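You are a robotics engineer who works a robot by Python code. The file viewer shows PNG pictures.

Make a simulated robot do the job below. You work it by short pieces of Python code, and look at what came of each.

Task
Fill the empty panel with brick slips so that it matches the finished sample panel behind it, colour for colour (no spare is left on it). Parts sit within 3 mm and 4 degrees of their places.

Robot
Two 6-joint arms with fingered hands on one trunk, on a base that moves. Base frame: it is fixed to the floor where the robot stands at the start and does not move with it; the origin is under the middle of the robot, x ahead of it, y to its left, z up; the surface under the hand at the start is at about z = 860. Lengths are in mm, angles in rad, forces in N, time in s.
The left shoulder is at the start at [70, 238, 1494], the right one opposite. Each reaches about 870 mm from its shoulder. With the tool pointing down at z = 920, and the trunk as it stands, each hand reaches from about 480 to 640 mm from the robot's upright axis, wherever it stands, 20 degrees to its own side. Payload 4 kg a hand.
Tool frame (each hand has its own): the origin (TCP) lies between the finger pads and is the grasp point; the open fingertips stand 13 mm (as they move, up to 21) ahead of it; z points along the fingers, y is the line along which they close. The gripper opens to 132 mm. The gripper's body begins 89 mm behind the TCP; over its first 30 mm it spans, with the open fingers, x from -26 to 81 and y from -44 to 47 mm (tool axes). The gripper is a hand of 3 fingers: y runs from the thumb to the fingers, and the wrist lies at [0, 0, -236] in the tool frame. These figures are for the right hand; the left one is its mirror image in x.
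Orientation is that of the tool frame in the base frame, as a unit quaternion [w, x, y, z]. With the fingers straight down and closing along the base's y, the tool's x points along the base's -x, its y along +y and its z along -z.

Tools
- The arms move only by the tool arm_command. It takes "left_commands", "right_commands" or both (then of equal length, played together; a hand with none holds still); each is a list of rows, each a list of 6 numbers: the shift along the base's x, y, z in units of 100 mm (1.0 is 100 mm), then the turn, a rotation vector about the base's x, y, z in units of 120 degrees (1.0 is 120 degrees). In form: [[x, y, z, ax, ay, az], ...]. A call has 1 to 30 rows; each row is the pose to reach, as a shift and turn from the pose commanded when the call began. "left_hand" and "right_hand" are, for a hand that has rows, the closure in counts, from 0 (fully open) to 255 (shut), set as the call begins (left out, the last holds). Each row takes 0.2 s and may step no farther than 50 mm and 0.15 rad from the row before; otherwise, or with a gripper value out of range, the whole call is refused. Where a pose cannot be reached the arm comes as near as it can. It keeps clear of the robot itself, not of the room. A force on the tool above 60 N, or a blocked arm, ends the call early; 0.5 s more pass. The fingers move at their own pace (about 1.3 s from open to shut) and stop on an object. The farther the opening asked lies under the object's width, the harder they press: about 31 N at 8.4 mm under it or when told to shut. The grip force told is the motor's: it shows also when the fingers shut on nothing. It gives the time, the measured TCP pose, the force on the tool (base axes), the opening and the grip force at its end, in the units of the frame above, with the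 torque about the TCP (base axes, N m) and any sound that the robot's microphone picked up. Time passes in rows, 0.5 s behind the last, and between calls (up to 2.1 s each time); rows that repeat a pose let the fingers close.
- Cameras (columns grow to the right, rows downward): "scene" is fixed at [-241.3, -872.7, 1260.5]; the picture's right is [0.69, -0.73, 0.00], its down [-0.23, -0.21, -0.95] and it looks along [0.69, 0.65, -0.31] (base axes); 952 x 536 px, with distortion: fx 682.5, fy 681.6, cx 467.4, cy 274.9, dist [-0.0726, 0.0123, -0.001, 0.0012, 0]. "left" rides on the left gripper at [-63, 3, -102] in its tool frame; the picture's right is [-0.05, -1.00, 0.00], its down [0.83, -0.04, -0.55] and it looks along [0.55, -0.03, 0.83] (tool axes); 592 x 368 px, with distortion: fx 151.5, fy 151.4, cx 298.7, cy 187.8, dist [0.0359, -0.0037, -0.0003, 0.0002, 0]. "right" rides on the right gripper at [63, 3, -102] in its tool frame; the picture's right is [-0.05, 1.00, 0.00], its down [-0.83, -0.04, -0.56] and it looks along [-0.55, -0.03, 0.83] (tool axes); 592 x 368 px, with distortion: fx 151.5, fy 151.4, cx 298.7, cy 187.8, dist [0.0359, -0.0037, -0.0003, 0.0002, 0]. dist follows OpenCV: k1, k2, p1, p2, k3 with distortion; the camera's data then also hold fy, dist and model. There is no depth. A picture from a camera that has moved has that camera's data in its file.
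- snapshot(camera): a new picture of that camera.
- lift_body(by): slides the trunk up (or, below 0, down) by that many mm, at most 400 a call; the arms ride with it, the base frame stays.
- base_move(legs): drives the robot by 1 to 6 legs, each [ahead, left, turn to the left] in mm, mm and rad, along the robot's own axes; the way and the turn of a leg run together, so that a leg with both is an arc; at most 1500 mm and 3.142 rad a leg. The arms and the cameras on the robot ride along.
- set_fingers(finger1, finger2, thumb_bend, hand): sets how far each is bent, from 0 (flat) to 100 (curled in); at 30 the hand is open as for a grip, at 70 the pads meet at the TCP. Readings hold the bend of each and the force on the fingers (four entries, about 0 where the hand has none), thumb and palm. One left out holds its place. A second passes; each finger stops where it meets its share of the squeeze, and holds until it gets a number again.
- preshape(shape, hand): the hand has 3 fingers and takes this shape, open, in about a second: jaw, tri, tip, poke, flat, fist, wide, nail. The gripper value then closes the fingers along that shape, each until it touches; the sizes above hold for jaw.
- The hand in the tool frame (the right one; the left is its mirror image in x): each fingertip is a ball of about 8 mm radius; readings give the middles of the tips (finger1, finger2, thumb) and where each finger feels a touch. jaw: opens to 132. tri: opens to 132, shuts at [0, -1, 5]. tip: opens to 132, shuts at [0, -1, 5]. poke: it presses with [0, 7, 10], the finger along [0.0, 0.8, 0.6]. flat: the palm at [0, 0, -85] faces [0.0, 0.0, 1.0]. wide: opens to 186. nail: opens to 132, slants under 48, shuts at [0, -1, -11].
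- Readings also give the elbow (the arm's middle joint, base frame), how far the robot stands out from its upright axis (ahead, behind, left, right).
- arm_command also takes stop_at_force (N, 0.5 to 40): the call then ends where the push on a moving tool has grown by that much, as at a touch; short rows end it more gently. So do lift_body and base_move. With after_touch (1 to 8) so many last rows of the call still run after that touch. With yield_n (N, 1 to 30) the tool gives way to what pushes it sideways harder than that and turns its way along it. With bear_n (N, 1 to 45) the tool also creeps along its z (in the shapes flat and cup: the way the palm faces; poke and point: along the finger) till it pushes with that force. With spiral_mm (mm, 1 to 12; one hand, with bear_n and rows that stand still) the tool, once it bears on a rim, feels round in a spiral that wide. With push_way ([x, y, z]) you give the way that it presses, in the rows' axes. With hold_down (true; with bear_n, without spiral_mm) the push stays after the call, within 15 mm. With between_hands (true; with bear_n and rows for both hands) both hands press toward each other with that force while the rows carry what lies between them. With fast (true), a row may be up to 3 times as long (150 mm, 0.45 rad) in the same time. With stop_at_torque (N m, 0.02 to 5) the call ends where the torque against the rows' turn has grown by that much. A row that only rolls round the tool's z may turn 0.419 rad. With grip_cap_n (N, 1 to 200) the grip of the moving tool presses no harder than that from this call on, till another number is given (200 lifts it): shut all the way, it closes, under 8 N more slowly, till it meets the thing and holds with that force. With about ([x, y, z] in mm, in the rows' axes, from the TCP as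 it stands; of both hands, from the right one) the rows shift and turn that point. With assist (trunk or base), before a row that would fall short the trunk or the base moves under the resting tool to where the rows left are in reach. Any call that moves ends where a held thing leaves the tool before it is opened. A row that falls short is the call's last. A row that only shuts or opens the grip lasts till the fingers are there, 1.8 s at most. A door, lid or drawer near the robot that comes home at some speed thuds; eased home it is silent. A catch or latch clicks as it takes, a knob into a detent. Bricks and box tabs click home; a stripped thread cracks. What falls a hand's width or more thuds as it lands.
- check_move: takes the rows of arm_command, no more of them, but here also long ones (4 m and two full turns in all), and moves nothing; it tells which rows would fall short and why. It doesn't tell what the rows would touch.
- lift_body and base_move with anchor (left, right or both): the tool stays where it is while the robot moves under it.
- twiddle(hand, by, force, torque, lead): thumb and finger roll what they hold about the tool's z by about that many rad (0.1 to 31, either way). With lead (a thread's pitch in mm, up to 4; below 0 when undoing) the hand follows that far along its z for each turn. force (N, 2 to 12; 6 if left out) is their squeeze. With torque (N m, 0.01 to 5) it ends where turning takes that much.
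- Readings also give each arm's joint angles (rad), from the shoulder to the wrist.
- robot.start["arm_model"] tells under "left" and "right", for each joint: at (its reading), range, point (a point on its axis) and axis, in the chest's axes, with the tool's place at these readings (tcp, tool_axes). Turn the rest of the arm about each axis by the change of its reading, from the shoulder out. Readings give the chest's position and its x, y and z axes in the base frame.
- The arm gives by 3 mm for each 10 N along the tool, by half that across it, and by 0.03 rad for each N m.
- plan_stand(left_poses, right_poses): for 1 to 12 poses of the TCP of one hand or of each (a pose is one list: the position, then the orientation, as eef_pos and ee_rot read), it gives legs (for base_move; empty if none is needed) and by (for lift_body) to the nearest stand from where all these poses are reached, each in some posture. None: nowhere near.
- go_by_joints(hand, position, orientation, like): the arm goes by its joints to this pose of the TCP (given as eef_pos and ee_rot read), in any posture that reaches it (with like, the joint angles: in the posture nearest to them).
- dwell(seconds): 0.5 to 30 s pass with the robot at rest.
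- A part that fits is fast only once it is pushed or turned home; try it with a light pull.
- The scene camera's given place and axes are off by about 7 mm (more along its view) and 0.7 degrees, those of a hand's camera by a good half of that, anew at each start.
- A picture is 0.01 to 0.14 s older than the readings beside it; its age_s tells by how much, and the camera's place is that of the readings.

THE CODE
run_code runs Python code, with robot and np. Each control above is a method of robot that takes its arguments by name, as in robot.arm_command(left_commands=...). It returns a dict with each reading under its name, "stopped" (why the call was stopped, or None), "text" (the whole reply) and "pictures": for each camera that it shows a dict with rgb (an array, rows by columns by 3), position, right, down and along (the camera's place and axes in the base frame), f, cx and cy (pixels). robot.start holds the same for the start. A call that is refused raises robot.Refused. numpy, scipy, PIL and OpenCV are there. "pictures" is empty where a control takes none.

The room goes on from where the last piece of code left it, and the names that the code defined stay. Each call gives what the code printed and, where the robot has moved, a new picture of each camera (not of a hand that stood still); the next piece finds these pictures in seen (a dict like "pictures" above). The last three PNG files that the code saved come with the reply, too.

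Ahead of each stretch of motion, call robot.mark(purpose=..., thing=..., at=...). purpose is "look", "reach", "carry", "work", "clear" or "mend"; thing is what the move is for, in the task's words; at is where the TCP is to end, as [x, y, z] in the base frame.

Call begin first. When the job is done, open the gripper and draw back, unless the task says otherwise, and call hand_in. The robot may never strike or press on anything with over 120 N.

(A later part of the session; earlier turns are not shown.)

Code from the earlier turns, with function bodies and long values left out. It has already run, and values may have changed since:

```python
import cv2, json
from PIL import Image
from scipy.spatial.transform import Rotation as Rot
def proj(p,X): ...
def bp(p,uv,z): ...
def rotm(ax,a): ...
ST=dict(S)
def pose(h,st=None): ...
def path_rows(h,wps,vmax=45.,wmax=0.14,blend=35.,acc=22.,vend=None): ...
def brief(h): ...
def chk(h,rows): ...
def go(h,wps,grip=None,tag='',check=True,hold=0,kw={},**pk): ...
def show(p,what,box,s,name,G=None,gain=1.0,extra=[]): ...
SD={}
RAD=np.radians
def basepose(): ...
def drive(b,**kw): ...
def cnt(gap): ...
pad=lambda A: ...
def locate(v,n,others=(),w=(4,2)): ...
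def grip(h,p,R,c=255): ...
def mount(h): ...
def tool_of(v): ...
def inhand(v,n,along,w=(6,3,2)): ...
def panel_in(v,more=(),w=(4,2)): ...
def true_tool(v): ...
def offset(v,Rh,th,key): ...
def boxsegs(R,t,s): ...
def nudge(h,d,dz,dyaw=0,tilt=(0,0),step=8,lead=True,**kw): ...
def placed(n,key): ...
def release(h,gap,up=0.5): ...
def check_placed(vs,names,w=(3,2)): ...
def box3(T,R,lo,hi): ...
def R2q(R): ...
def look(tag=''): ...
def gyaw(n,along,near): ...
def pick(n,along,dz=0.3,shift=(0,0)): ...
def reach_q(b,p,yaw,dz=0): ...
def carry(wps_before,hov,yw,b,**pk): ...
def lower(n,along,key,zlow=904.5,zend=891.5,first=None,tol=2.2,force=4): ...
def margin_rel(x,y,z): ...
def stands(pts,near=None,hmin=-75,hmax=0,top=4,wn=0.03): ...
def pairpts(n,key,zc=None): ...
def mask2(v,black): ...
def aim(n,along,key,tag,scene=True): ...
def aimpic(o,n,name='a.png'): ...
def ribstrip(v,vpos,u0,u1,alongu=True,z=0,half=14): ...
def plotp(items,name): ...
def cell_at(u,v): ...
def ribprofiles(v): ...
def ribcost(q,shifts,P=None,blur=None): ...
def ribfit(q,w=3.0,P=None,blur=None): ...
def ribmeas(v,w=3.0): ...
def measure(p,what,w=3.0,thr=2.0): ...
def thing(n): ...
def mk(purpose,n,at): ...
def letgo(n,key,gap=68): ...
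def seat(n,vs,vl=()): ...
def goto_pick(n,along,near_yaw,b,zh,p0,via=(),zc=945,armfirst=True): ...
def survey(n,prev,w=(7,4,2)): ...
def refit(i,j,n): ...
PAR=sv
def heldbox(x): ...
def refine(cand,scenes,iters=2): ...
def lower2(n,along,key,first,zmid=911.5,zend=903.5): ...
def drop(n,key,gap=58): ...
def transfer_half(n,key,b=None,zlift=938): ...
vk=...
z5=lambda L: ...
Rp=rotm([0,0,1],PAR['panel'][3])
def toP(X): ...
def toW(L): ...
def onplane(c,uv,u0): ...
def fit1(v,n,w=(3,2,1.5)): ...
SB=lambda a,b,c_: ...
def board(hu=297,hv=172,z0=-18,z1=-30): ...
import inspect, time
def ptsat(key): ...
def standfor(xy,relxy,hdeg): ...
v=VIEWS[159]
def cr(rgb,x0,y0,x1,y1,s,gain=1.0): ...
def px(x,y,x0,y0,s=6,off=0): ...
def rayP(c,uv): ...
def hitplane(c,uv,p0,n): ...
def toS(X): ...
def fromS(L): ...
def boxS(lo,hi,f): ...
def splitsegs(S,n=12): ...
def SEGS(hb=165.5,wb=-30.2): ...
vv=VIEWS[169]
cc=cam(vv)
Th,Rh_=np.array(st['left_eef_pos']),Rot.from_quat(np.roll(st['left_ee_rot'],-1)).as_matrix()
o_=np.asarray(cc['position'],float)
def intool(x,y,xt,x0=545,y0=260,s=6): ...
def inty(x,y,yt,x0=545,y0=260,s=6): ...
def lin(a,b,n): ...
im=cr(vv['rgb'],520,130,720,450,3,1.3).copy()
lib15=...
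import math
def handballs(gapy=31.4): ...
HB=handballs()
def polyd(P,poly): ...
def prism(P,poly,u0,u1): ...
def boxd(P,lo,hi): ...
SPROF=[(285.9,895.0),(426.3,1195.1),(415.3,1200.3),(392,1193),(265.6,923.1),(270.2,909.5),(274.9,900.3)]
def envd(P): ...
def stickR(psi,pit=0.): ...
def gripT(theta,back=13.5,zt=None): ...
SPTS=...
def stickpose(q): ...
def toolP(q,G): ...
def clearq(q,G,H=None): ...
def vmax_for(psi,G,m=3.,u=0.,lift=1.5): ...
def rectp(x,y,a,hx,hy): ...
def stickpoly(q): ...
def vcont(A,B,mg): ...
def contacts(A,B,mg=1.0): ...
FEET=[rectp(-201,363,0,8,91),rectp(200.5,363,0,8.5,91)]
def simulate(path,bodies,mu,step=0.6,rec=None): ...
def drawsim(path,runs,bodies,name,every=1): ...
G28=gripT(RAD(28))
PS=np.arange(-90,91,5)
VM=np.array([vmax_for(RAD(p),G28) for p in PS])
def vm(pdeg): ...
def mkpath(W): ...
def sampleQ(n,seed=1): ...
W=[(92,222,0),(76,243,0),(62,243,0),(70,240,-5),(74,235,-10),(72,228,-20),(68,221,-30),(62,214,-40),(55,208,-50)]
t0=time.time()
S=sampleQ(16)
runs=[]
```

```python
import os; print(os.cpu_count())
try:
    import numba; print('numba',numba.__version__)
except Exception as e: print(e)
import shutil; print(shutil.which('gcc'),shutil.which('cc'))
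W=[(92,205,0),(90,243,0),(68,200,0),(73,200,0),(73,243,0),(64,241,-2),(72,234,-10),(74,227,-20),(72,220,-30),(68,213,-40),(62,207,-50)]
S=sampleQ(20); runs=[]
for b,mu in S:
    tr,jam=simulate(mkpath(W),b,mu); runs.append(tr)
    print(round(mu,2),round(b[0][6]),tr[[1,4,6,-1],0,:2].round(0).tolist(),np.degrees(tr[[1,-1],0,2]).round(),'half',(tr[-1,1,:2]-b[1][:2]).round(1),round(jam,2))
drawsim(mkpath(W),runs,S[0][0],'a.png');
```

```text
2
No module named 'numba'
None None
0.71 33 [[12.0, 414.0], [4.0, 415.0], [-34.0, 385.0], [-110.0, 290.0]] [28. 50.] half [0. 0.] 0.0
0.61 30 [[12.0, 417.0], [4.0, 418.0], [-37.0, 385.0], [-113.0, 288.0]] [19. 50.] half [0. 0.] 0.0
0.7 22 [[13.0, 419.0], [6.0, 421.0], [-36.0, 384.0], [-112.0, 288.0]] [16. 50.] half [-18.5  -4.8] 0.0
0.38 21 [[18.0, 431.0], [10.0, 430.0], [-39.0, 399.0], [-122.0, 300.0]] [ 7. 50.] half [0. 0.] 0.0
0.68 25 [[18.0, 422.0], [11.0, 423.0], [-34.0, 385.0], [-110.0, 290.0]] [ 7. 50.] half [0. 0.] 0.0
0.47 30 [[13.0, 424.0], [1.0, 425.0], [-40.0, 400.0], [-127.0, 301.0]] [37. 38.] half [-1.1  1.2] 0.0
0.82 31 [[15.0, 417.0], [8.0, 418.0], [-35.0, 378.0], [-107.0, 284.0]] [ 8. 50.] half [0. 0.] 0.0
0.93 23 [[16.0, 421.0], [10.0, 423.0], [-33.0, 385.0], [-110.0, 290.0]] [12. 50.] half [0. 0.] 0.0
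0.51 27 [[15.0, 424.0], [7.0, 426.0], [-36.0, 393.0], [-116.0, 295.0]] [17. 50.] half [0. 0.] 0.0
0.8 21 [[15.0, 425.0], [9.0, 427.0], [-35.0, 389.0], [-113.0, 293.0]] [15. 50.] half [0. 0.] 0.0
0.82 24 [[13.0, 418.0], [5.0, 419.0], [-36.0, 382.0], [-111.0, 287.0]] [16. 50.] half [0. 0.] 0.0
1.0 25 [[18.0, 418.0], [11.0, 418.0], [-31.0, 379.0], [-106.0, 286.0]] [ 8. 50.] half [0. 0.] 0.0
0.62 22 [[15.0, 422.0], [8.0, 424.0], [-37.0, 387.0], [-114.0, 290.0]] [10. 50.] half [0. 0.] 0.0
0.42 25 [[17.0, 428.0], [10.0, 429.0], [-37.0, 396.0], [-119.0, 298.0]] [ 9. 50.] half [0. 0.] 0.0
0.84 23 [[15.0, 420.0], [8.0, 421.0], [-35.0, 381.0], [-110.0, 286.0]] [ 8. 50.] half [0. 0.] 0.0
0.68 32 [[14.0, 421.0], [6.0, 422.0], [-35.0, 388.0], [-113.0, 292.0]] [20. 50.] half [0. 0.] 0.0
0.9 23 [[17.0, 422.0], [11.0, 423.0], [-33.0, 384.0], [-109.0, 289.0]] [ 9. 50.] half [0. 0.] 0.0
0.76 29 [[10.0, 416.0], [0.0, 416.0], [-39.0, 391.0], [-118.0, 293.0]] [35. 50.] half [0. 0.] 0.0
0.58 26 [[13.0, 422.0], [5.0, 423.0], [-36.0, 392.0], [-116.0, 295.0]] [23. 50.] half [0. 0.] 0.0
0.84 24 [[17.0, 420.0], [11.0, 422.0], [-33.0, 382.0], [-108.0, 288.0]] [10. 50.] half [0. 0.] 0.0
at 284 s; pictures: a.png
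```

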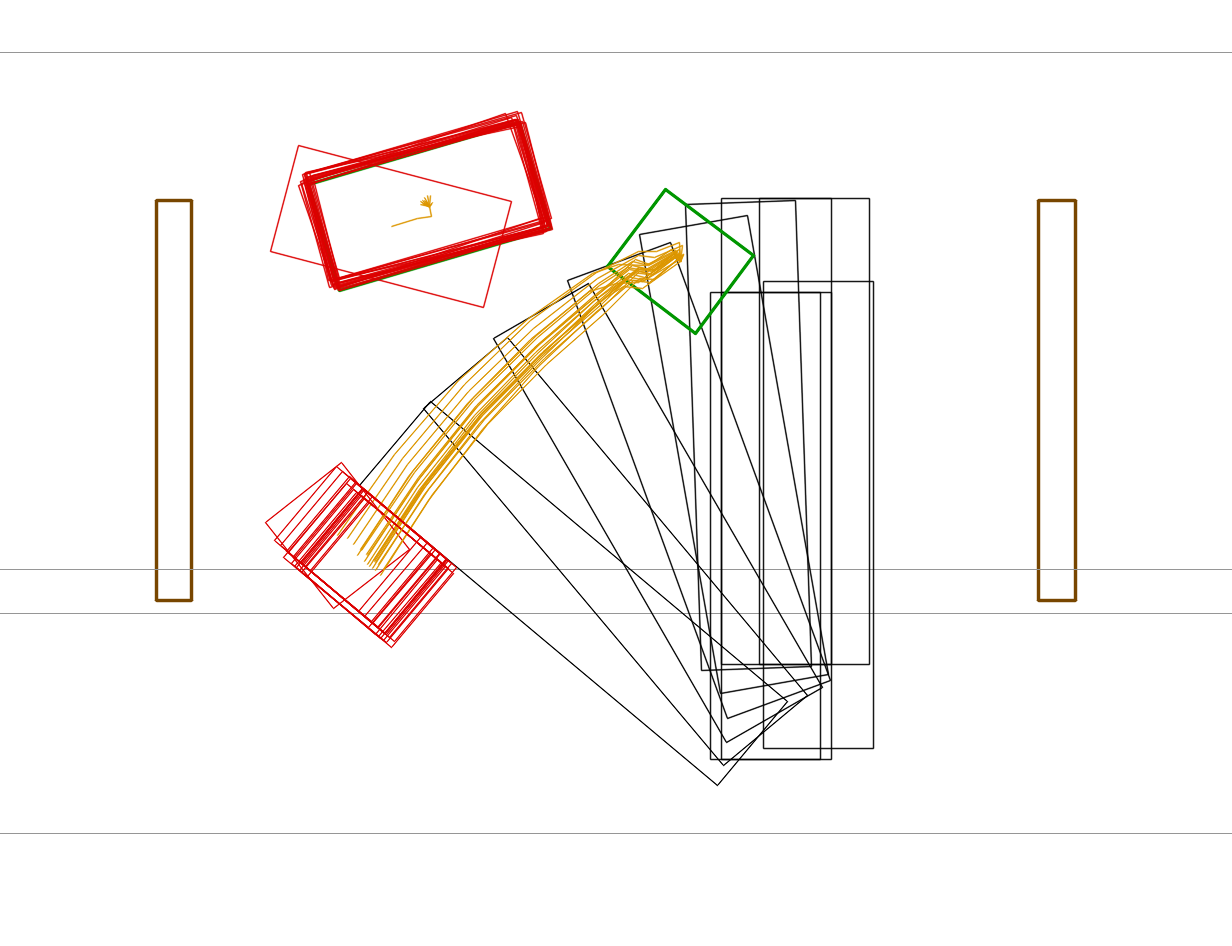

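```python
def sampleH(n,seed=2,mus=(0.4,1.0)):
    rng=np.random.default_rng(seed); S=[]
    for i in range(n):
        cf=rng.uniform(0.55,1.0)
        h=[-85.3+rng.normal(0,1.5),452.2+rng.normal(0,2.5),RAD(15.4+rng.normal(0,1.5)),50,25,3.3,55.9*cf]
        S.append(([h],rng.uniform(*mus)))
    return S
W=[(-136,200,-8),(-136,236,-8),(-130,236,-8),(-95,205,-8),(-112,205,-4),(-128,243,0),(-120,243,0),(-85,200,0),(-92,200,0),(-97,246,4),(-80,235,6),(-50,205,6),(-56,205,6),(-70,246,10),(-65,238,20),(-60,229,30),(-55,220,40)]
S=sampleH(20); runs=[]
for b,mu in S:
    tr,jam=simulate(mkpath(W),b,mu,step=0.8); runs.append(tr)
    print(round(mu,2),round(b[0][6]),round(b[0][1]),[ (np.r_[tr[i,0,:2],np.degrees(tr[i,0,2])]).round().astype(int).tolist() for i in (0,2,4,6,8,10,12,-1)],round(jam,2))
drawsim(mkpath(W),runs,S[0][0],'a.png');
```

```text
0.76 37 451 [[-86, 451, 12], [-58, 446, 36], [-52, 457, 17], [-28, 454, 34], [-11, 477, 15], [8, 477, 38], [16, 498, 29], [16, 498, 29]] 0.0
0.79 49 454 [[-86, 454, 16], [-59, 447, 32], [-52, 462, 19], [-30, 459, 31], [-15, 486, 19], [3, 483, 36], [7, 500, 30], [7, 500, 30]] 0.0
0.65 45 451 [[-86, 451, 14], [-58, 446, 31], [-51, 457, 18], [-27, 455, 30], [-12, 478, 16], [9, 476, 36], [16, 497, 28], [16, 497, 28]] 0.0
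0.51 47 451 [[-84, 451, 16], [-59, 448, 28], [-51, 458, 19], [-27, 457, 29], [-12, 476, 19], [10, 476, 35], [16, 497, 28], [16, 497, 28]] 0.0
0.59 39 453 [[-85, 453, 16], [-61, 450, 33], [-53, 463, 19], [-33, 462, 32], [-16, 488, 21], [-4, 488, 38], [1, 502, 33], [1, 502, 33]] 0.0
0.46 54 448 [[-82, 448, 13], [-56, 444, 22], [-50, 451, 17], [-22, 449, 24], [-7, 463, 16], [26, 461, 30], [36, 474, 26], [58, 477, 39]] 0.0
0.79 36 455 [[-85, 455, 16], [-62, 451, 40], [-54, 466, 18], [-37, 466, 34], [-20, 496, 23], [-12, 495, 40], [-9, 505, 36], [-9, 505, 36]] 0.0
0.66 41 454 [[-86, 454, 14], [-61, 450, 33], [-53, 463, 18], [-33, 462, 32], [-16, 489, 20], [-4, 489, 37], [1, 502, 33], [1, 502, 33]] 0.0
0.82 53 450 [[-83, 450, 14], [-55, 441, 29], [-49, 452, 18], [-22, 446, 29], [-9, 468, 14], [24, 462, 34], [32, 482, 25], [53, 480, 43]] 0.0
0.42 39 456 [[-86, 456, 13], [-63, 454, 30], [-53, 465, 20], [-36, 466, 30], [-23, 493, 15], [-23, 493, 15], [-23, 494, 14], [-23, 494, 14]] 0.0
0.63 48 453 [[-87, 453, 17], [-60, 449, 30], [-52, 461, 20], [-30, 460, 30], [-14, 484, 20], [3, 483, 36], [8, 500, 30], [8, 500, 30]] 0.0
0.52 55 453 [[-82, 453, 15], [-59, 450, 25], [-51, 459, 19], [-28, 458, 27], [-12, 477, 21], [10, 477, 33], [15, 497, 27], [15, 497, 27]] 0.0
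0.9 35 452 [[-86, 452, 15], [-59, 447, 41], [-52, 460, 18], [-31, 457, 36], [-13, 481, 19], [2, 482, 41], [8, 501, 34], [8, 501, 34]] 0.0
0.7 33 446 [[-88, 446, 17], [-55, 442, 37], [-50, 451, 17], [-23, 447, 34], [-8, 463, 10], [22, 462, 39], [32, 482, 23], [46, 483, 47]] 0.0
0.7 54 450 [[-85, 450, 16], [-57, 444, 28], [-50, 455, 19], [-24, 451, 28], [-10, 473, 16], [18, 469, 34], [25, 494, 25], [25, 494, 25]] 0.0
0.43 55 457 [[-87, 457, 16], [-62, 456, 26], [-53, 465, 21], [-34, 466, 28], [-20, 496, 19], [-20, 496, 19], [-20, 497, 18], [-20, 497, 18]] 0.0
0.58 38 454 [[-86, 454, 15], [-62, 452, 34], [-54, 465, 19], [-35, 465, 32], [-19, 492, 23], [-9, 493, 40], [-5, 504, 36], [-5, 504, 36]] 0.0
0.67 31 453 [[-87, 453, 17], [-62, 451, 41], [-53, 464, 17], [-35, 464, 35], [-18, 492, 21], [-9, 492, 41], [-5, 504, 37], [-5, 504, 37]] 0.0
0.71 39 453 [[-86, 453, 14], [-59, 448, 35], [-52, 461, 18], [-31, 459, 33], [-14, 484, 18], [1, 484, 38], [6, 501, 32], [6, 501, 32]] 0.0
0.58 31 450 [[-86, 450, 14], [-60, 448, 37], [-52, 459, 16], [-31, 458, 34], [-13, 482, 16], [1, 483, 39], [7, 500, 32], [7, 500, 32]] 0.0
at 284 s; pictures: a.png
```

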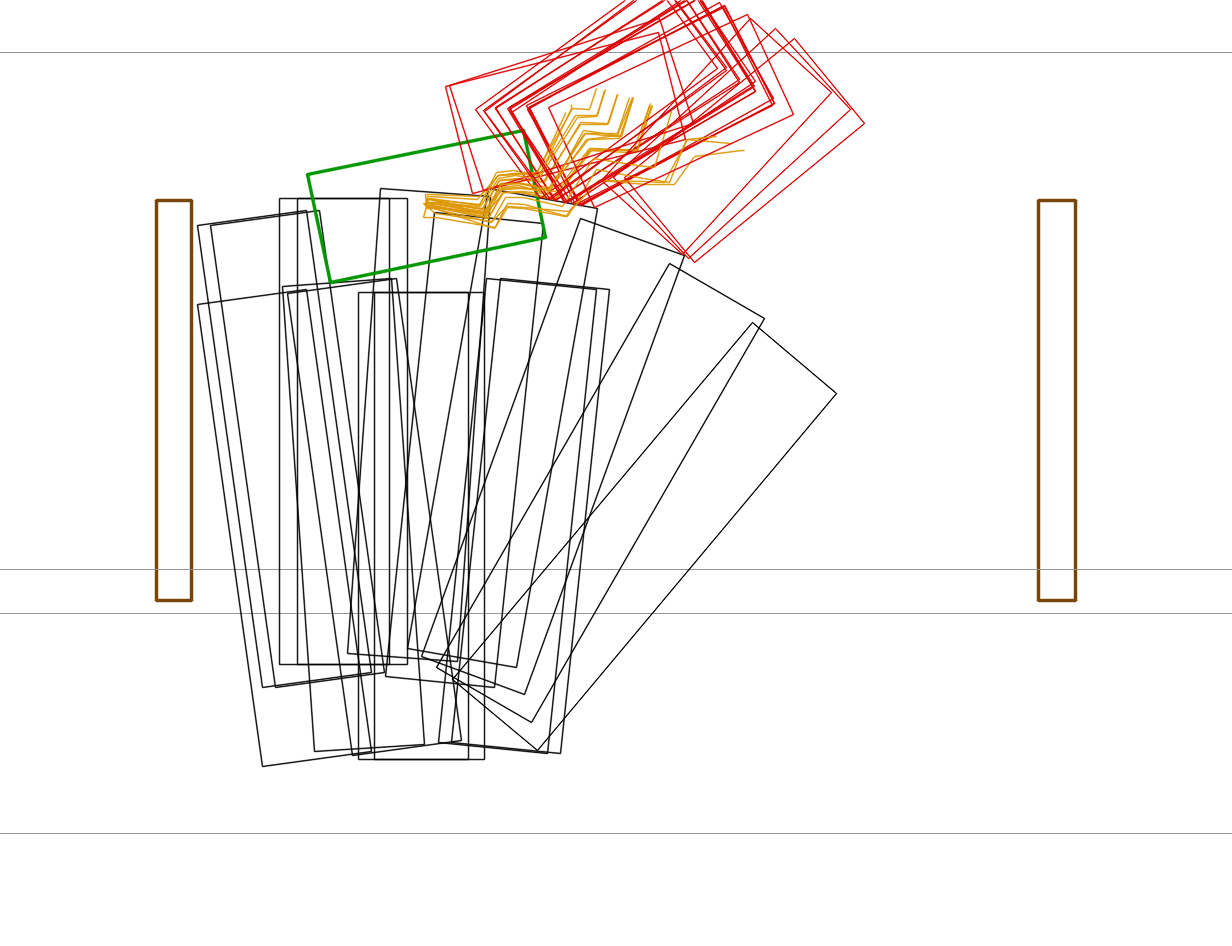

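```python
def ext(b): 
    P=np.array(rectp(*b[:5])); return P
def runH(b,mu,verbose=False,slope=1.1,L=34,nstroke=3):
    b=[list(b[0])]; log=[]
    tr,j=simulate(mkpath([(-136,200,-8),(-136,236,-8),(-130,236,-8),(-95,205,-8)]),b,mu,step=0.8); b[0][:3]=tr[-1,0]; log.append(tr[-1,0].copy())
    for k in range(nstroke):
        P=ext(b[0]); ul=P[:,0].min()+np.random.normal(0,1.5)
        ps=5; u0=ul-25-212*np.sin(RAD(ps))
        tr,j=simulate(mkpath([(u0-5,200,ps),(u0-5,247,ps),(u0+1,247,ps),(u0+1+L,247-L*slope,ps)]),b,mu,step=0.8); b[0][:3]=tr[-1,0]; log.append(tr[-1,0].copy())
    return np.array(log)
np.random.seed(0)
for b,mu in sampleH(16):
    lg=runH(b,mu); print(round(mu,2),round(b[0][6]),round(b[0][1]),np.c_[lg[:,:2],np.degrees(lg[:,2])].round().astype(int).tolist())
```

```text
0.76 37 451 [[-58, 446, 36], [-36, 438, 69], [-17, 423, 96], [14, 400, 89]]
0.79 49 454 [[-59, 447, 32], [-30, 435, 59], [-15, 420, 86], [13, 394, 85]]
0.65 45 451 [[-58, 446, 31], [-31, 435, 59], [-18, 425, 85], [11, 402, 85]]
0.51 47 451 [[-59, 448, 28], [-30, 435, 54], [-15, 426, 80], [13, 408, 86]]
0.59 39 453 [[-61, 450, 33], [-38, 442, 65], [-22, 431, 93], [12, 411, 91]]
0.46 54 448 [[-56, 444, 22], [-24, 428, 43], [-1, 415, 67], [15, 405, 85]]
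0.79 36 455 [[-62, 451, 40], [-45, 444, 75], [-26, 430, 101], [-3, 419, 106]]
0.66 41 454 [[-61, 450, 33], [-37, 440, 65], [-20, 428, 92], [11, 406, 89]]
0.82 53 450 [[-55, 441, 29], [-24, 426, 52], [-8, 413, 74], [12, 393, 85]]
0.42 39 456 [[-63, 454, 30], [-38, 446, 61], [-22, 437, 90], [15, 421, 93]]
0.63 48 453 [[-60, 449, 30], [-33, 436, 57], [-18, 424, 82], [8, 405, 86]]
0.52 55 453 [[-59, 450, 25], [-30, 434, 45], [-10, 421, 67], [8, 410, 85]]
0.9 35 452 [[-59, 447, 41], [-42, 440, 76], [-16, 420, 101], [11, 401, 96]]
0.7 33 446 [[-55, 442, 37], [-38, 436, 72], [-19, 423, 98], [8, 406, 93]]
0.7 54 450 [[-57, 444, 28], [-30, 429, 49], [-10, 414, 74], [10, 397, 85]]
0.43 55 457 [[-62, 456, 26], [-48, 457, 30], [-20, 442, 51], [1, 431, 74]]
at 284 s; pictures: none, as the robot has not moved
```

```python
from scipy.interpolate import PchipInterpolator
def bodyq(n):
    P=PAR[n]; a=np.array([np.cos(P[2]),np.sin(P[2])]); r=toP(np.r_[P[:2]-106*a,0]); t=toP(np.r_[P[:2]+106*a,0]); return np.array([r[0],r[1],np.arctan2(t[0]-r[0],t[1]-r[1]),0.])
qB=bodyq('B1'); print(qB, toP(np.r_[PAR['C1'][:2],0]))
def dense(W,n=8):
    W=np.array(W,float); W[:,2]=np.radians(W[:,2]); d=np.r_[0,np.cumsum(np.hypot(*np.diff(W[:,:2],axis=0).T)+150*np.abs(np.diff(W[:,2]))+np.abs(np.diff(W[:,3])))]
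    return PchipInterpolator(d,W)(np.linspace(0,d[-1],int(d[-1]/n)+2))
def polygap(A,B):
    return min(polyd(np.array(A),B).min(),polyd(np.array(B),A).min())
Qb=[28.4,429.5,RAD(47.6),22,25]; Hb=[-85.3,452.2,RAD(15.4),50,25]; Cb=[*toP(np.r_[PAR['C1'][:2],0])[:2],PAR['C1'][2]-PAR['panel'][3],22,25]
def report(Q,G,others={'Q':Qb,'H':Hb,'C':Cb}):
    best={}
    for q in Q:
        c=clearq(q,G)
        for k,b in others.items(): c[k]=polygap(stickpoly(q),rectp(*b[:5]))
        for k,x in c.items():
            if k not in best or x<best[k][0]: best[k]=(round(x,1),np.r_[q[:2],np.degrees(q[2]),q[3]].round().tolist())
    for k in best:
        if best[k][0]<40: print('  ',k,best[k])
WIN=[(-436,-140,0.4,2),(-450,-30,12,3),(-455,80,42,6),(-420,150,66,22),(-345,178,76,36),(-280,182,72,36),(-215,188,58,34),(-150,198,42,16),(-70,200,28,4),(20,196,14,2),(92,200,0,2)]
Q=dense(WIN); report(Q,G28)
def drawpath(Q,name):
    s=1.3; im=np.full((int(760*s),int(900*s),3),255,np.uint8)
    def T(p): return (int((p[0]+600)*s),int((545-p[1])*s))
    def poly(P,col,t=1): cv2.polylines(im,[np.array([T(p) for p in P],np.int32)],True,col,t,cv2.LINE_AA)
    for F in FEET: poly(F,(120,70,0),2)
    poly(rectp(0,0,0,291,166),(200,0,0),2); poly(rectp(0,276,0,291,10),(200,0,0),1)
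    for b in (Qb,Hb,Cb): poly(rectp(*b[:5]),(0,150,0),2)
    for q in Q: poly(stickpoly(q),(0,0,0))
    Image.fromarray(im).save(name)
drawpath(Q[::7],'a.png')
```

```text
[-436.0897863  -140.16782259    0.00742328    0.        ] [-352.09797107 -127.3871169     0.        ]
   h_sample (20.6, [-167.0, 196.0, 46.0, 21.0])
   h_panel (5.3, [-288.0, 182.0, 73.0, 36.0])
   s_sample (4.4, [-195.0, 191.0, 53.0, 30.0])
   s_foot (16.1, [-400.0, 163.0, 71.0, 28.0])
   s_panel (7.5, [-389.0, 167.0, 72.0, 30.0])
   Q (np.float64(-5.9), [-27.0, 198.0, 21.0, 3.0])
   C (np.float64(35.4), [-436.0, -140.0, 0.0, 2.0])
at 284 s; pictures: a.png
```

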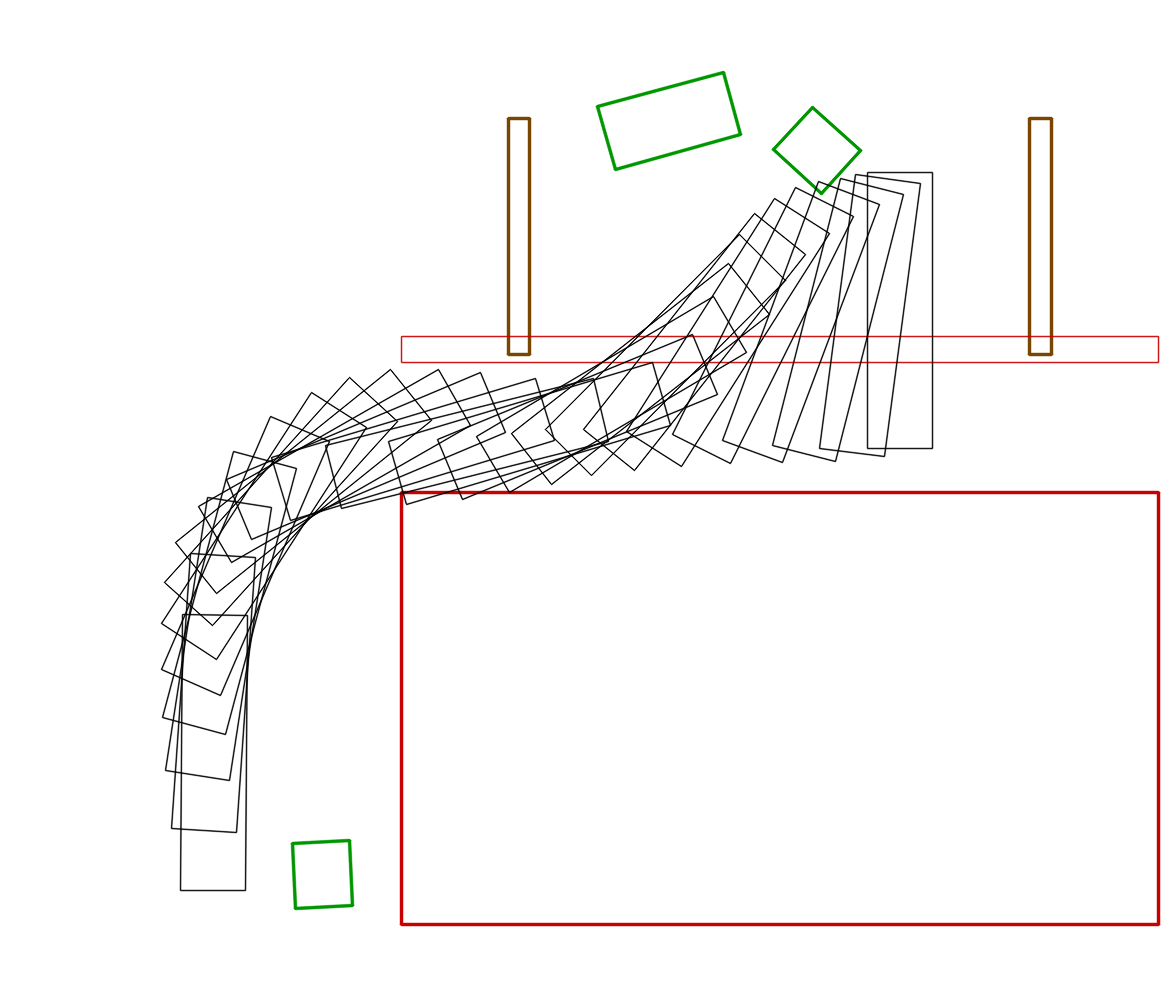

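```python
AML=robot.start['arm_model']['left']; JI=[0,1,3,4,5,6]
JP=np.array(AML['point'])[JI]; JA=np.array(AML['axis'])[JI]; JA/=np.linalg.norm(JA,axis=1)[:,None]; J0=np.array(AML['at'])[JI]; JR=np.array(AML['range'])[JI]
print(ST['chest position'],ST['chest axes'],basepose(), ST['trunk travel left (down, up)'])
def fk6(q):
    R=np.eye(3); t=np.zeros(3); P=[];A=[]
    for i in range(6):
        p=R@JP[i]+t; a=R@JA[i]; P.append(p); A.append(a); Ri=rotm(a,q[i]-J0[i]); R=Ri@R; t=Ri@(t-p)+p
    return R@np.array(AML['tcp'])+t, R@np.array(AML['tool_axes']).T, np.array(P), np.array(A)
def ik6(p,R,q0):
    q=np.array(q0,float)
    for it in range(40):
        x,Rx,P,A=fk6(q); e=np.r_[p-x,200*Rot.from_matrix(R@Rx.T).as_rotvec()]
        if np.linalg.norm(e)<0.2: break
        J=np.vstack([np.cross(A,x-P).T,200*A.T]); d=J.T@np.linalg.solve(J@J.T+100*np.eye(6),e); d*=min(1,0.4/np.abs(d).max()); q=np.clip(q+d,JR[:,0],JR[:,1])
    return q,np.linalg.norm(e),P
bp0=basepose(); ch0=np.array(ST['chest position']); Rb=rotm([0,0,1],bp0[2]); CHOFF=Rb.T@(ch0-np.r_[bp0[:2],0]); print(CHOFF)
def inchest(b,p,R,dz=0):
    Rb=rotm([0,0,1],b[2]); return Rb.T@(p-np.r_[b[0],b[1],0])-CHOFF-np.array([0,0,dz]),Rb.T@R
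p0,R0=pose('left'); qn=np.array(ST['left_joint angles'])[JI]
print(ik6(*inchest(bp0,p0,R0),qn)[:2],qn)
def toolW(q,G):
    p,R=toolP(q,G); return toW(p),Rp@R
def follow(b,Q,G,dz=0,q0=None):
    q=np.array([0.2,0.2,1.4,0.2,-1.2,-1.0]) if q0 is None else q0; out=[]
    for s in Q:
        q,e,P=ik6(*inchest(b,*toolW(s,G),dz),q); out.append(np.r_[q,e])
    return np.array(out)
def marg(F): return np.minimum(F[:,:6]-JR[:,0],JR[:,1]-F[:,:6])
WIN=[(-436,-140,0.4,2),(-450,-30,12,3),(-456,82,42,8),(-422,154,67,26),(-345,184,78,40),(-280,187,76,40),(-205,190,66,34),(-130,196,52,18),(-50,197,42,5),(35,196,24,2),(92,200,0,2)]
Q=dense(WIN); report(Q,G28)
np.set_printoptions(linewidth=200,suppress=True,precision=2)
Qw=np.array([[u,v,RAD(p),l] for u,v,p,l in WIN])
for b in [(-230,-130,-20),(-200,-100,-15),(-150,-150,-10),(-100,-200,-20),(-60,-250,-30),(-70,-230,-45)]:
    b=np.array([b[0],b[1],RAD(b[2])]); F=follow(b,Qw,G28); print(b); print(F.round(2))
```

```text
[-82.2, -116.6, 1491.0] [[0.5415, -0.8407, -0.0013], [0.8407, 0.5415, 0.0006], [0.0002, -0.0014, 1.0]] [ -82.5   -112.      -0.997] [-937.0, 3.0]
[   4.02614024   -2.24503782 1491.        ]
(array([ 0.27961096,  0.02662642,  1.21588645,  0.0197828 , -1.49966353,  0.91455525]), np.float64(0.04389134708657756)) [ 0.271  0.028  1.234  0.024 -1.506  0.913]
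   h_sample (17.3, [-149.0, 195.0, 55.0, 22.0])
   h_panel (-1.8, [-50.0, 197.0, 42.0, 5.0])
   s_sample (7.5, [-167.0, 193.0, 59.0, 27.0])
   s_foot (16.0, [-404.0, 166.0, 72.0, 32.0])
   s_panel (11.0, [-399.0, 169.0, 73.0, 33.0])
   Q (np.float64(15.3), [92.0, 200.0, -0.0, 2.0])
   C (np.float64(35.4), [-436.0, -140.0, 0.0, 2.0])
[-230.   -130.     -0.35]
[[ -0.57   0.21   1.85  -0.02  -0.82  -1.15   0.01]
 [ -0.27   0.35   1.6    0.3   -0.86  -1.48   0.01]
 [  0.17   0.41   1.09   0.75  -0.97  -2.37   0.02]
 [  0.81   0.32   0.2    0.67  -0.98  -3.     9.79]
 [  0.77   0.18   0.45   0.44  -1.15  -2.93  28.63]
 [  0.79   0.09   0.45   0.35  -1.11  -2.82  32.35]
 [  0.79  -0.01   0.45   0.24  -1.01  -2.53  42.44]
 [  0.76  -0.11   0.45   0.12  -0.84  -2.17  61.27]
 [  0.74  -0.21   0.45  -0.05  -0.72  -1.85  89.2 ]
 [  0.73  -0.32   0.45  -0.31  -0.71  -1.36 129.42]
 [  0.73  -0.39   0.45  -0.56  -0.84  -0.76 183.13]]
[-200.   -100.     -0.26]
[[ -0.56  -0.01   1.86  -0.12  -0.83  -1.34   0.02]
 [ -0.25   0.15   1.64   0.16  -0.92  -1.59   0.01]
 [  0.17   0.26   1.17   0.58  -1.02  -2.34   0.  ]
 [  0.67   0.18   0.52   0.53  -1.08  -2.89   0.07]
 [  0.74   0.05   0.52   0.33  -1.15  -2.89  20.66]
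 [  0.75  -0.05   0.52   0.23  -1.11  -2.75  30.39]
 [  0.74  -0.15   0.52   0.13  -1.01  -2.47  45.63]
 [  0.7   -0.24   0.52  -0.    -0.85  -2.12  69.63]
 [  0.67  -0.33   0.52  -0.16  -0.73  -1.83 102.53]
 [  0.64  -0.4    0.52  -0.41  -0.71  -1.37 154.71]
 [  0.64  -0.4    0.52  -0.69  -0.82  -0.78 244.16]]
[-150.   -150.     -0.17]
[[ -0.67   0.07   1.9   -0.01  -0.76  -1.41   0.1 ]
 [ -0.35   0.2    1.71   0.25  -0.89  -1.68   0.  ]
 [  0.07   0.28   1.29   0.62  -1.05  -2.4    0.  ]
 [  0.48   0.18   0.84   0.53  -1.22  -2.88   0.09]
 [  0.72   0.03   0.53   0.33  -1.18  -2.97   0.14]
 [  0.83  -0.08   0.32   0.26  -1.05  -2.87   0.11]
 [  0.74  -0.19   0.45   0.14  -0.99  -2.57  11.37]
 [  0.7   -0.28   0.45   0.    -0.83  -2.2   33.8 ]
 [  0.65  -0.38   0.45  -0.18  -0.7   -1.88  65.32]
 [  0.62  -0.4    0.45  -0.48  -0.69  -1.37 151.94]
 [  0.62  -0.4    0.45  -0.82  -0.85  -0.71 269.32]]
[-100.   -200.     -0.35]
[[ -0.98   0.33   1.94  -0.14  -0.53  -0.88   0.15]
 [ -0.73   0.54   1.83   0.29  -0.61  -1.25   0.  ]
 [ -0.35   0.64   1.52   0.94  -0.8   -2.23   0.04]
 [  0.04   0.52   1.28   0.88  -1.19  -2.72   0.03]
 [  0.23   0.32   1.22   0.6   -1.36  -2.82   0.  ]
 [  0.27   0.18   1.21   0.45  -1.36  -2.73   0.08]
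 [  0.3    0.03   1.17   0.29  -1.27  -2.52   0.12]
 [  0.33  -0.12   1.04   0.14  -1.05  -2.24   0.  ]
 [  0.42  -0.25   0.8   -0.07  -0.81  -1.94   0.02]
 [  0.6   -0.39   0.43  -0.53  -0.64  -1.21  15.44]
 [  0.6   -0.4    0.47  -0.81  -0.83  -0.61 110.55]]
[ -60.   -250.     -0.52]
[[-1.15  0.42  1.86 -0.7  -0.35 -0.07 58.18]
 [-1.09  0.73  1.8  -0.22 -0.32 -0.42  0.05]
 [-0.84  0.95  1.57  1.36 -0.33 -2.22  0.03]
 [-0.47  0.9   1.44  1.34 -0.81 -2.64  0.06]
 [-0.22  0.71  1.49  1.   -1.14 -2.64  0.01]
 [-0.13  0.54  1.53  0.8  -1.23 -2.53  0.14]
 [-0.06  0.34  1.54  0.56 -1.25 -2.34  0.16]
 [-0.01  0.13  1.47  0.34 -1.12 -2.1   0.17]
 [ 0.06 -0.07  1.35  0.08 -0.96 -1.9   0.  ]
 [ 0.19 -0.28  1.11 -0.38 -0.85 -1.37  0.02]
 [ 0.48 -0.39  0.62 -0.82 -0.86 -0.54  0.04]]
[ -70.   -230.     -0.79]
[[ -1.15   0.29   1.83  -1.07  -0.39   0.41 134.05]
 [ -1.15   0.66   1.78  -0.81  -0.35   0.34  79.21]
 [ -1.15   1.     1.55  -2.67  -0.06   2.08   5.73]
 [ -1.01   1.19   1.37  -2.86  -0.35   3.   214.78]
 [ -1.15   1.88   1.64  -1.98  -0.17   1.65 174.97]
 [ -1.15   2.04   1.75  -1.24  -0.17   1.08 220.99]
 [ -1.15   2.33   1.8   -0.77  -0.38   1.06 228.41]
 [ -1.15   2.57   1.82  -0.49  -0.61   1.28 278.43]
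 [ -1.15   2.57   1.8   -0.32  -0.76   1.57 328.49]
 [ -1.15   2.57   1.77  -0.    -0.79   1.96 394.28]
 [ -1.15   2.57   1.69   0.36  -0.61   2.33 446.7 ]]
at 284 s; pictures: none, as the robot has not moved
```

```python
def aik(p,R):
    "closed form for wrist place in the chest frame; returns list of joint vectors"
    w=p-236.3*R[:,2]; return w
FISH=np.array([[u,v,RAD(p),2] for u,v,p in [(92,200,0),(90,243,0),(68,200,0),(72,227,-20),(62,207,-50),(40,200,-65),(-20,215,-30),(-136,236,-8),(-95,205,-8),(-130,247,5),(-60,229,30),(-50,215,45),(20,205,60)]])
def score(b,Q,dz,G=G28,q0=None):
    F=follow(b,Q,G,dz,q0); m=marg(F)
    return min(np.min(m[:,[0,1,3,5]]),np.min(F[:,2])-0.45,np.min(np.abs(F[:,4]))-0.25,np.min(m[:,4]))-F[:,6].max()/50
t0=time.time(); res=[]
for dz in (0,-120):
  for h in (-25,-35,-45,-55):
    for bx in (-50,-110,-170):
        for by in (-200,-270,-340):
            b=np.array([bx,by,RAD(h)]); res.append((round(score(b,FISH,dz),2),dz,h,bx,by))
res.sort(reverse=True); print(res[:25]); print(time.time()-t0)
```

```text
[(np.float64(0.42), 0, -55, -110, -270), (np.float64(0.39), 0, -45, -110, -340), (np.float64(0.37), 0, -55, -170, -340), (np.float64(0.36), 0, -55, -50, -270), (np.float64(0.36), 0, -55, -50, -340), (np.float64(0.35), 0, -55, -110, -340), (np.float64(0.35), -120, -45, -170, -270), (np.float64(0.34), -120, -55, -170, -200), (np.float64(0.29), 0, -45, -50, -340), (np.float64(0.28), -120, -35, -170, -340), (np.float64(0.27), -120, -45, -170, -340), (np.float64(0.25), 0, -55, -50, -200), (np.float64(0.24), -120, -45, -110, -270), (np.float64(0.23), -120, -55, -170, -270), (np.float64(0.21), -120, -55, -110, -200), (np.float64(0.2), 0, -45, -50, -270), (np.float64(0.19), -120, -45, -110, -200), (np.float64(0.18), -120, -35, -110, -340),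 (np.float64(0.18), -120, -45, -110, -340), (np.float64(0.18), -120, -55, -170, -340), (np.float64(0.15), -120, -45, -50, -340), (np.float64(0.14), 0, -35, -50, -340), (np.float64(0.14), 0, -35, -110, -340), (np.float64(0.14), -120, -55, -50, -200), (np.float64(0.13), -120, -45, -50, -270)]
11.05839204788208
at 284 s; pictures: none, as the robot has not moved
```

```python
P=PAR['B1']; a=np.array([np.cos(P[2]),np.sin(P[2])]); print(toP(np.r_[P[:2]+106*a,0]))
WIN=[(-434.5,71.8,-179.6,2),(-415,150,-160,14),(-365,186,-130,32),(-290,188,-98,40),(-200,187,-82,40),(-80,187,-78,40),(20,188,-72,38),(85,190,-56,26),(112,190,-36,14),(112,188,-15,4),(96,196,0,2)]
Q=dense(WIN); report(Q,G28); drawpath(Q[::8],'a.png')
Qw=np.array([[u,v,RAD(p),l] for u,v,p,l in WIN])
bF=np.array([-110,-270,RAD(-55)])
print(follow(basepose(),Qw,G28,q0=qn).round(2)); print(follow(bF,Qw[::-1],G28)[::-1].round(2))
```

```text
[-434.52   71.83    0.  ]
   h_sample (13.8, [76.0, 190.0, -60.0, 29.0])
   h_panel (13.4, [99.0, 190.0, -49.0, 22.0])
   s_sample (7.2, [92.0, 190.0, -53.0, 24.0])
   s_foot (2.2, [-2.0, 188.0, -74.0, 39.0])
   s_panel (8.9, [111.0, 190.0, -40.0, 16.0])
   Q (np.float64(9.1), [112.0, 189.0, -27.0, 9.0])
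   C (np.float64(35.4), [-434.0, 72.0, -180.0, 2.0])
[[-0.68  0.9   1.43  1.35 -1.2   2.13  0.15]
 [-0.43  0.88  1.31  1.13 -1.4   1.85  0.  ]
 [-0.31  0.82  1.43  0.83 -1.5   1.51  0.  ]
 [-0.19  0.63  1.53  0.49 -1.61  1.05  0.01]
 [ 0.01  0.39  1.46  0.17 -1.69  0.73  0.  ]
 [ 0.32  0.15  1.15 -0.09 -1.66  0.65  0.02]
 [ 0.67  0.01  0.61 -0.25 -1.46  0.65  0.17]
 [ 0.97 -0.07  0.03 -0.4  -1.16  0.57 32.89]
 [ 0.94 -0.12  0.03 -0.53 -1.06  0.35 42.67]
 [ 0.9  -0.13  0.03 -0.67 -0.9   0.11 26.01]
 [ 0.84 -0.1   0.08 -0.69 -0.77 -0.12  0.16]]
[[-0.76  0.98  1.06  1.62 -1.12  1.65  0.  ]
 [-0.55  1.    1.    1.36 -1.23  1.46  0.01]
 [-0.59  1.06  1.26  1.15 -1.18  1.28  0.01]
 [-0.55  1.    1.5   0.86 -1.23  1.03  0.01]
 [-0.33  0.77  1.56  0.55 -1.45  0.79  0.02]
 [-0.02  0.45  1.46  0.21 -1.64  0.63  0.01]
 [ 0.22  0.22  1.25 -0.05 -1.64  0.5   0.  ]
 [ 0.38  0.08  1.02 -0.28 -1.5   0.29  0.07]
 [ 0.38  0.01  0.97 -0.42 -1.34  0.03  0.  ]
 [ 0.26  0.    1.09 -0.46 -1.19 -0.29  0.15]
 [ 0.16  0.06  1.21 -0.34 -1.08 -0.57  0.08]]
at 284 s; pictures: a.png
```

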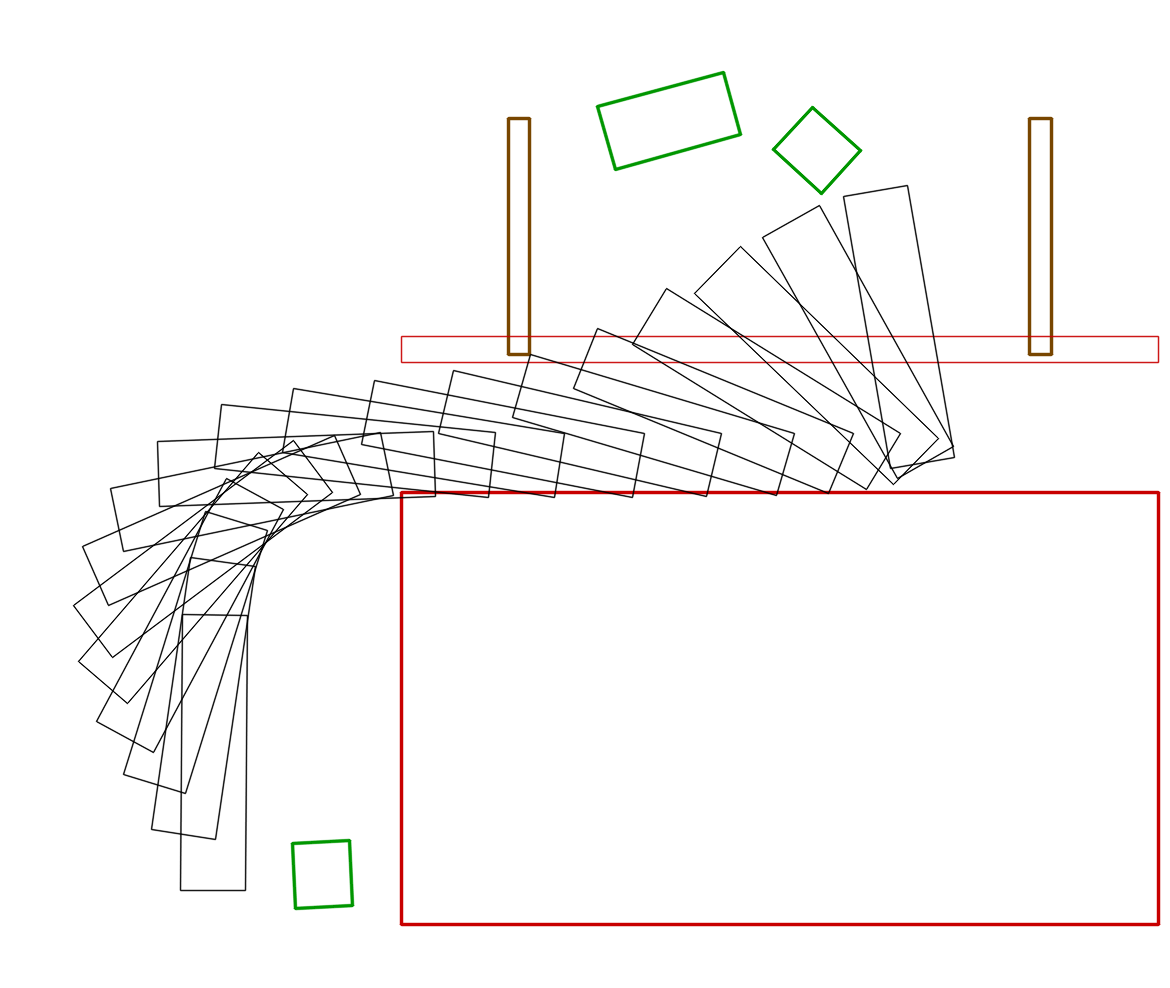

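```python
p0,R0=pose('left')
mk('clear','E1',[p0[0],p0[1],945])
go('left',[(np.r_[p0[:2],945],None)])
qP=np.array([-434.5,71.8,RAD(-179.6),0.])
pg,Rg=toolW(qP,G28); print(pg,Rg.round(3))
robot.mark(purpose='reach',thing='spare long black slip, to rake with',at=[int(x) for x in pg])
drive(bF); brief('left')
go('left',[((372,-130,945),RAD(-55)),(pg+np.array([0,0,42]),Rg)],grip=cnt(67),blend=60)
v=look('over B1'); locate(v,'B1',w=(6,4,2))
show(v,['B1'],(150,60,450,300),3,'a.png'); print(toP(pose('left')[0]))
```

```text
left t=284.9 pos [ 398.4 -397.6  943.6] yaw -94.30 tilt [ 0.08 -0.08] F [-0.1, 0.0, 0.4] T [-0.02, -0.02, 0.02] gap 57.5 grip 0.0 base [-82.5, -112.0, -0.997] stopped None
[365.8   42.07 878.55] [[-0.88  0.09 -0.47]
 [ 0.08  1.    0.04]
 [ 0.47  0.   -0.88]]
base [-114.3, -269.6, -0.959] wanted [-110.   -270.     -0.96] t 286.9 None
left t=286.9 pos [ 379.9 -540.6  943.1] yaw -92.27 tilt [ 0.16 -0.  ] F [0.0, 0.2, 0.5] T [0.01, 0.01, 0.0] gap 57.2 grip 0.1 base [-114.3, -269.6, -0.959] stopped None
Traceback (most recent call last):
  File "code108", line 8, in <module>
    go('left',[((372,-130,945),RAD(-55)),(pg+np.array([0,0,42]),Rg)],grip=cnt(67),blend=60)
    ~~^^^^^^^^^^^^^^^^^^^^^^^^^^^^^^^^^^^^^^^^^^^^^^^^^^^^^^^^^^^^^^^^^^^^^^^^^^^^^^^^^^^^^
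  File "code10", line 55, in go
    if 'every row is in reach' not in t: raise Exception(t)
                                         ^^^^^^^^^^^^^^^^^^
Exception: left hand would fall short: row 10, 11, 12, 13, 14, 15, 16, 17, 18 (row 10: joint 1 at its end (1 is at the shoulder); short by 25.0 mm and 0.052 rad; another posture of the arm reaches the last pose; with assist the robot looks for a place from which the rows are in reach)
at 287 s; pictures: scene, right, left
```

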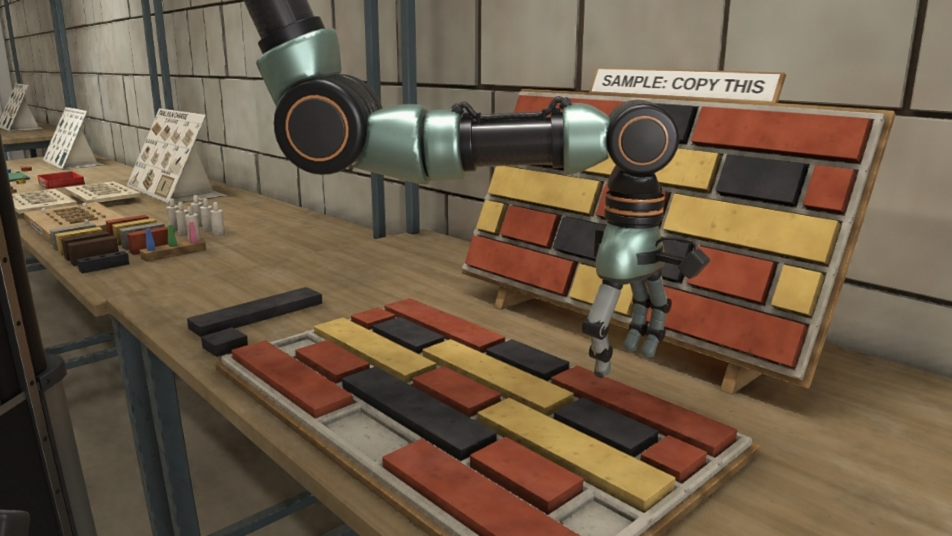

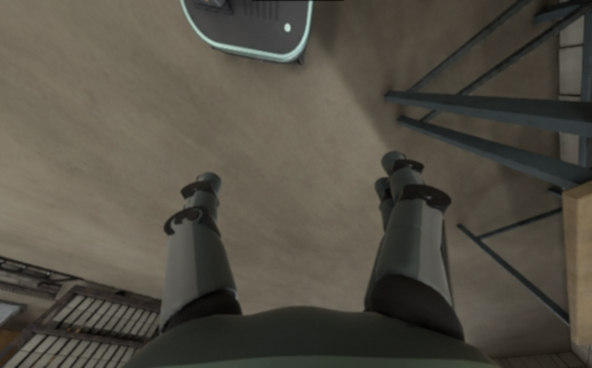

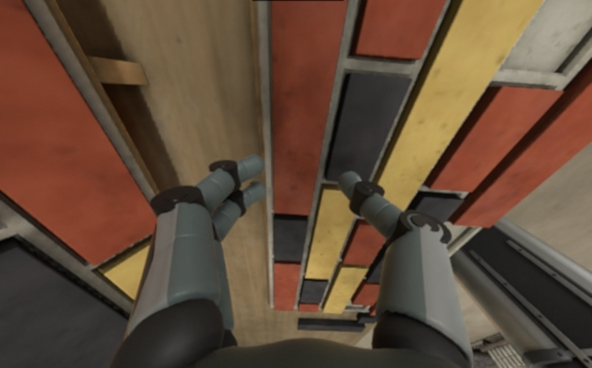

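```python
def Rlean(psi_deg,theta=28): return Rp@stickR(RAD(psi_deg))@gripT(RAD(theta))[1]
def rowposes(h,rows):
    p0,R0=pose(h); return [(p0+100*r[:3],Rot.from_rotvec(r[3:]*RAD(120)).as_matrix()@R0) for r in np.asarray(rows)]
def rowclear(rows,H=None,h='left'):
    H=HB if H is None else H; best={}
    for p,R in rowposes(h,rows):
        X=toP(p+H[:,:3]@R.T); D=envd(X); D['table']=X[:,2]-859.9
        for k,d in D.items(): best[k]=min(best.get(k,1e9),round(float((d-H[:,3]).min()),1))
    return best
HBo=handballs(42)
wps=[((400,-330,935),Rlean(-110,22)),((405,-130,930),Rlean(-140)),(pg+np.array([0,0,36]),Rg)]
rows=path_rows('left',wps,blend=60); print(len(rows),chk('left',rows),rowclear(rows,HBo))
q=np.array(ST['left_joint angles'])[JI]
for p,R in rowposes('left',rows)[::2]:
    q,e,_=ik6(*inchest(basepose(),p,R),q); print(q.round(2),round(e,1))
```

```text
16 every row is in reach {'sample': 71.4, 'foot': 105.8, 'panel': 22.4, 'wall': 297.1, 'table': 36.6}
[ 0.26  0.06  1.36  0.04 -1.66  0.94] 0.0
[ 0.16  0.17  1.45  0.08 -1.79  1.04] 0.2
[ 0.06  0.3   1.5   0.18 -1.88  1.16] 0.1
[-0.08  0.5   1.54  0.43 -1.87  1.37] 0.0
[-0.27  0.75  1.53  0.77 -1.73  1.59] 0.0
[-0.52  0.97  1.47  1.12 -1.48  1.74] 0.0
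[-0.77  1.12  1.38  1.46 -1.2   1.79] 0.0
[-0.92  1.14  1.24  1.74 -1.06  1.72] 0.0
at 287 s; pictures: scene
```

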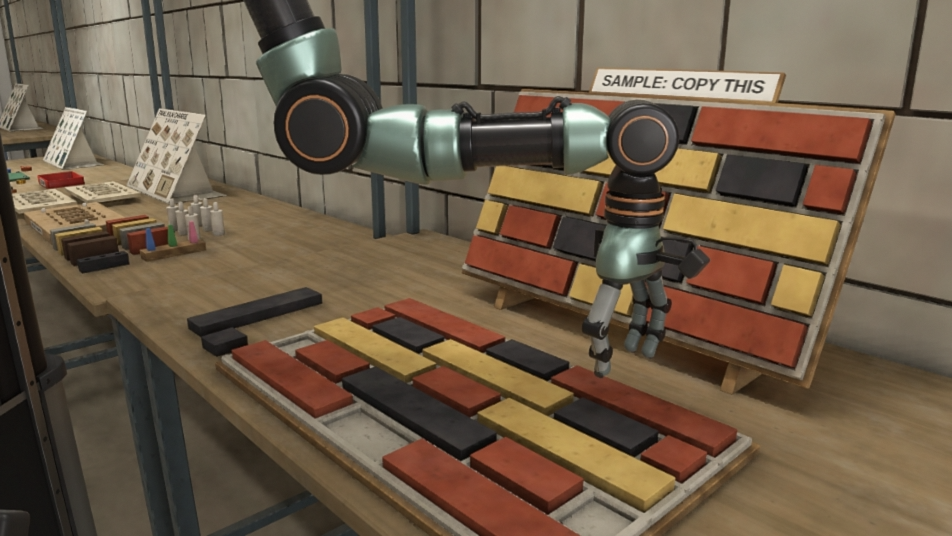

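```python
go('left',wps,grip=cnt(67),blend=60)
v=look('over B1'); locate(v,'B1',w=(6,4,2))
show(v,['B1'],(150,60,450,300),3,'a.png'); print(toP(pose('left')[0]))
```

```text
left t=291.1 pos [364.5  44.2 915.5] yaw -5.03 tilt [ 2.26 27.81] F [0.0, -0.2, -0.8] T [-0.03, 0.02, -0.03] gap 66.1 grip 0.1 base [-114.3, -269.4, -0.959] stopped None
locate B1 36 mean res 0.12
B1 [273.24, 51.83, -3.02] +- [0.32, 0.25, 0.19]
[-435.85   57.13  914.99]
at 291 s; pictures: scene, left, a.png
```

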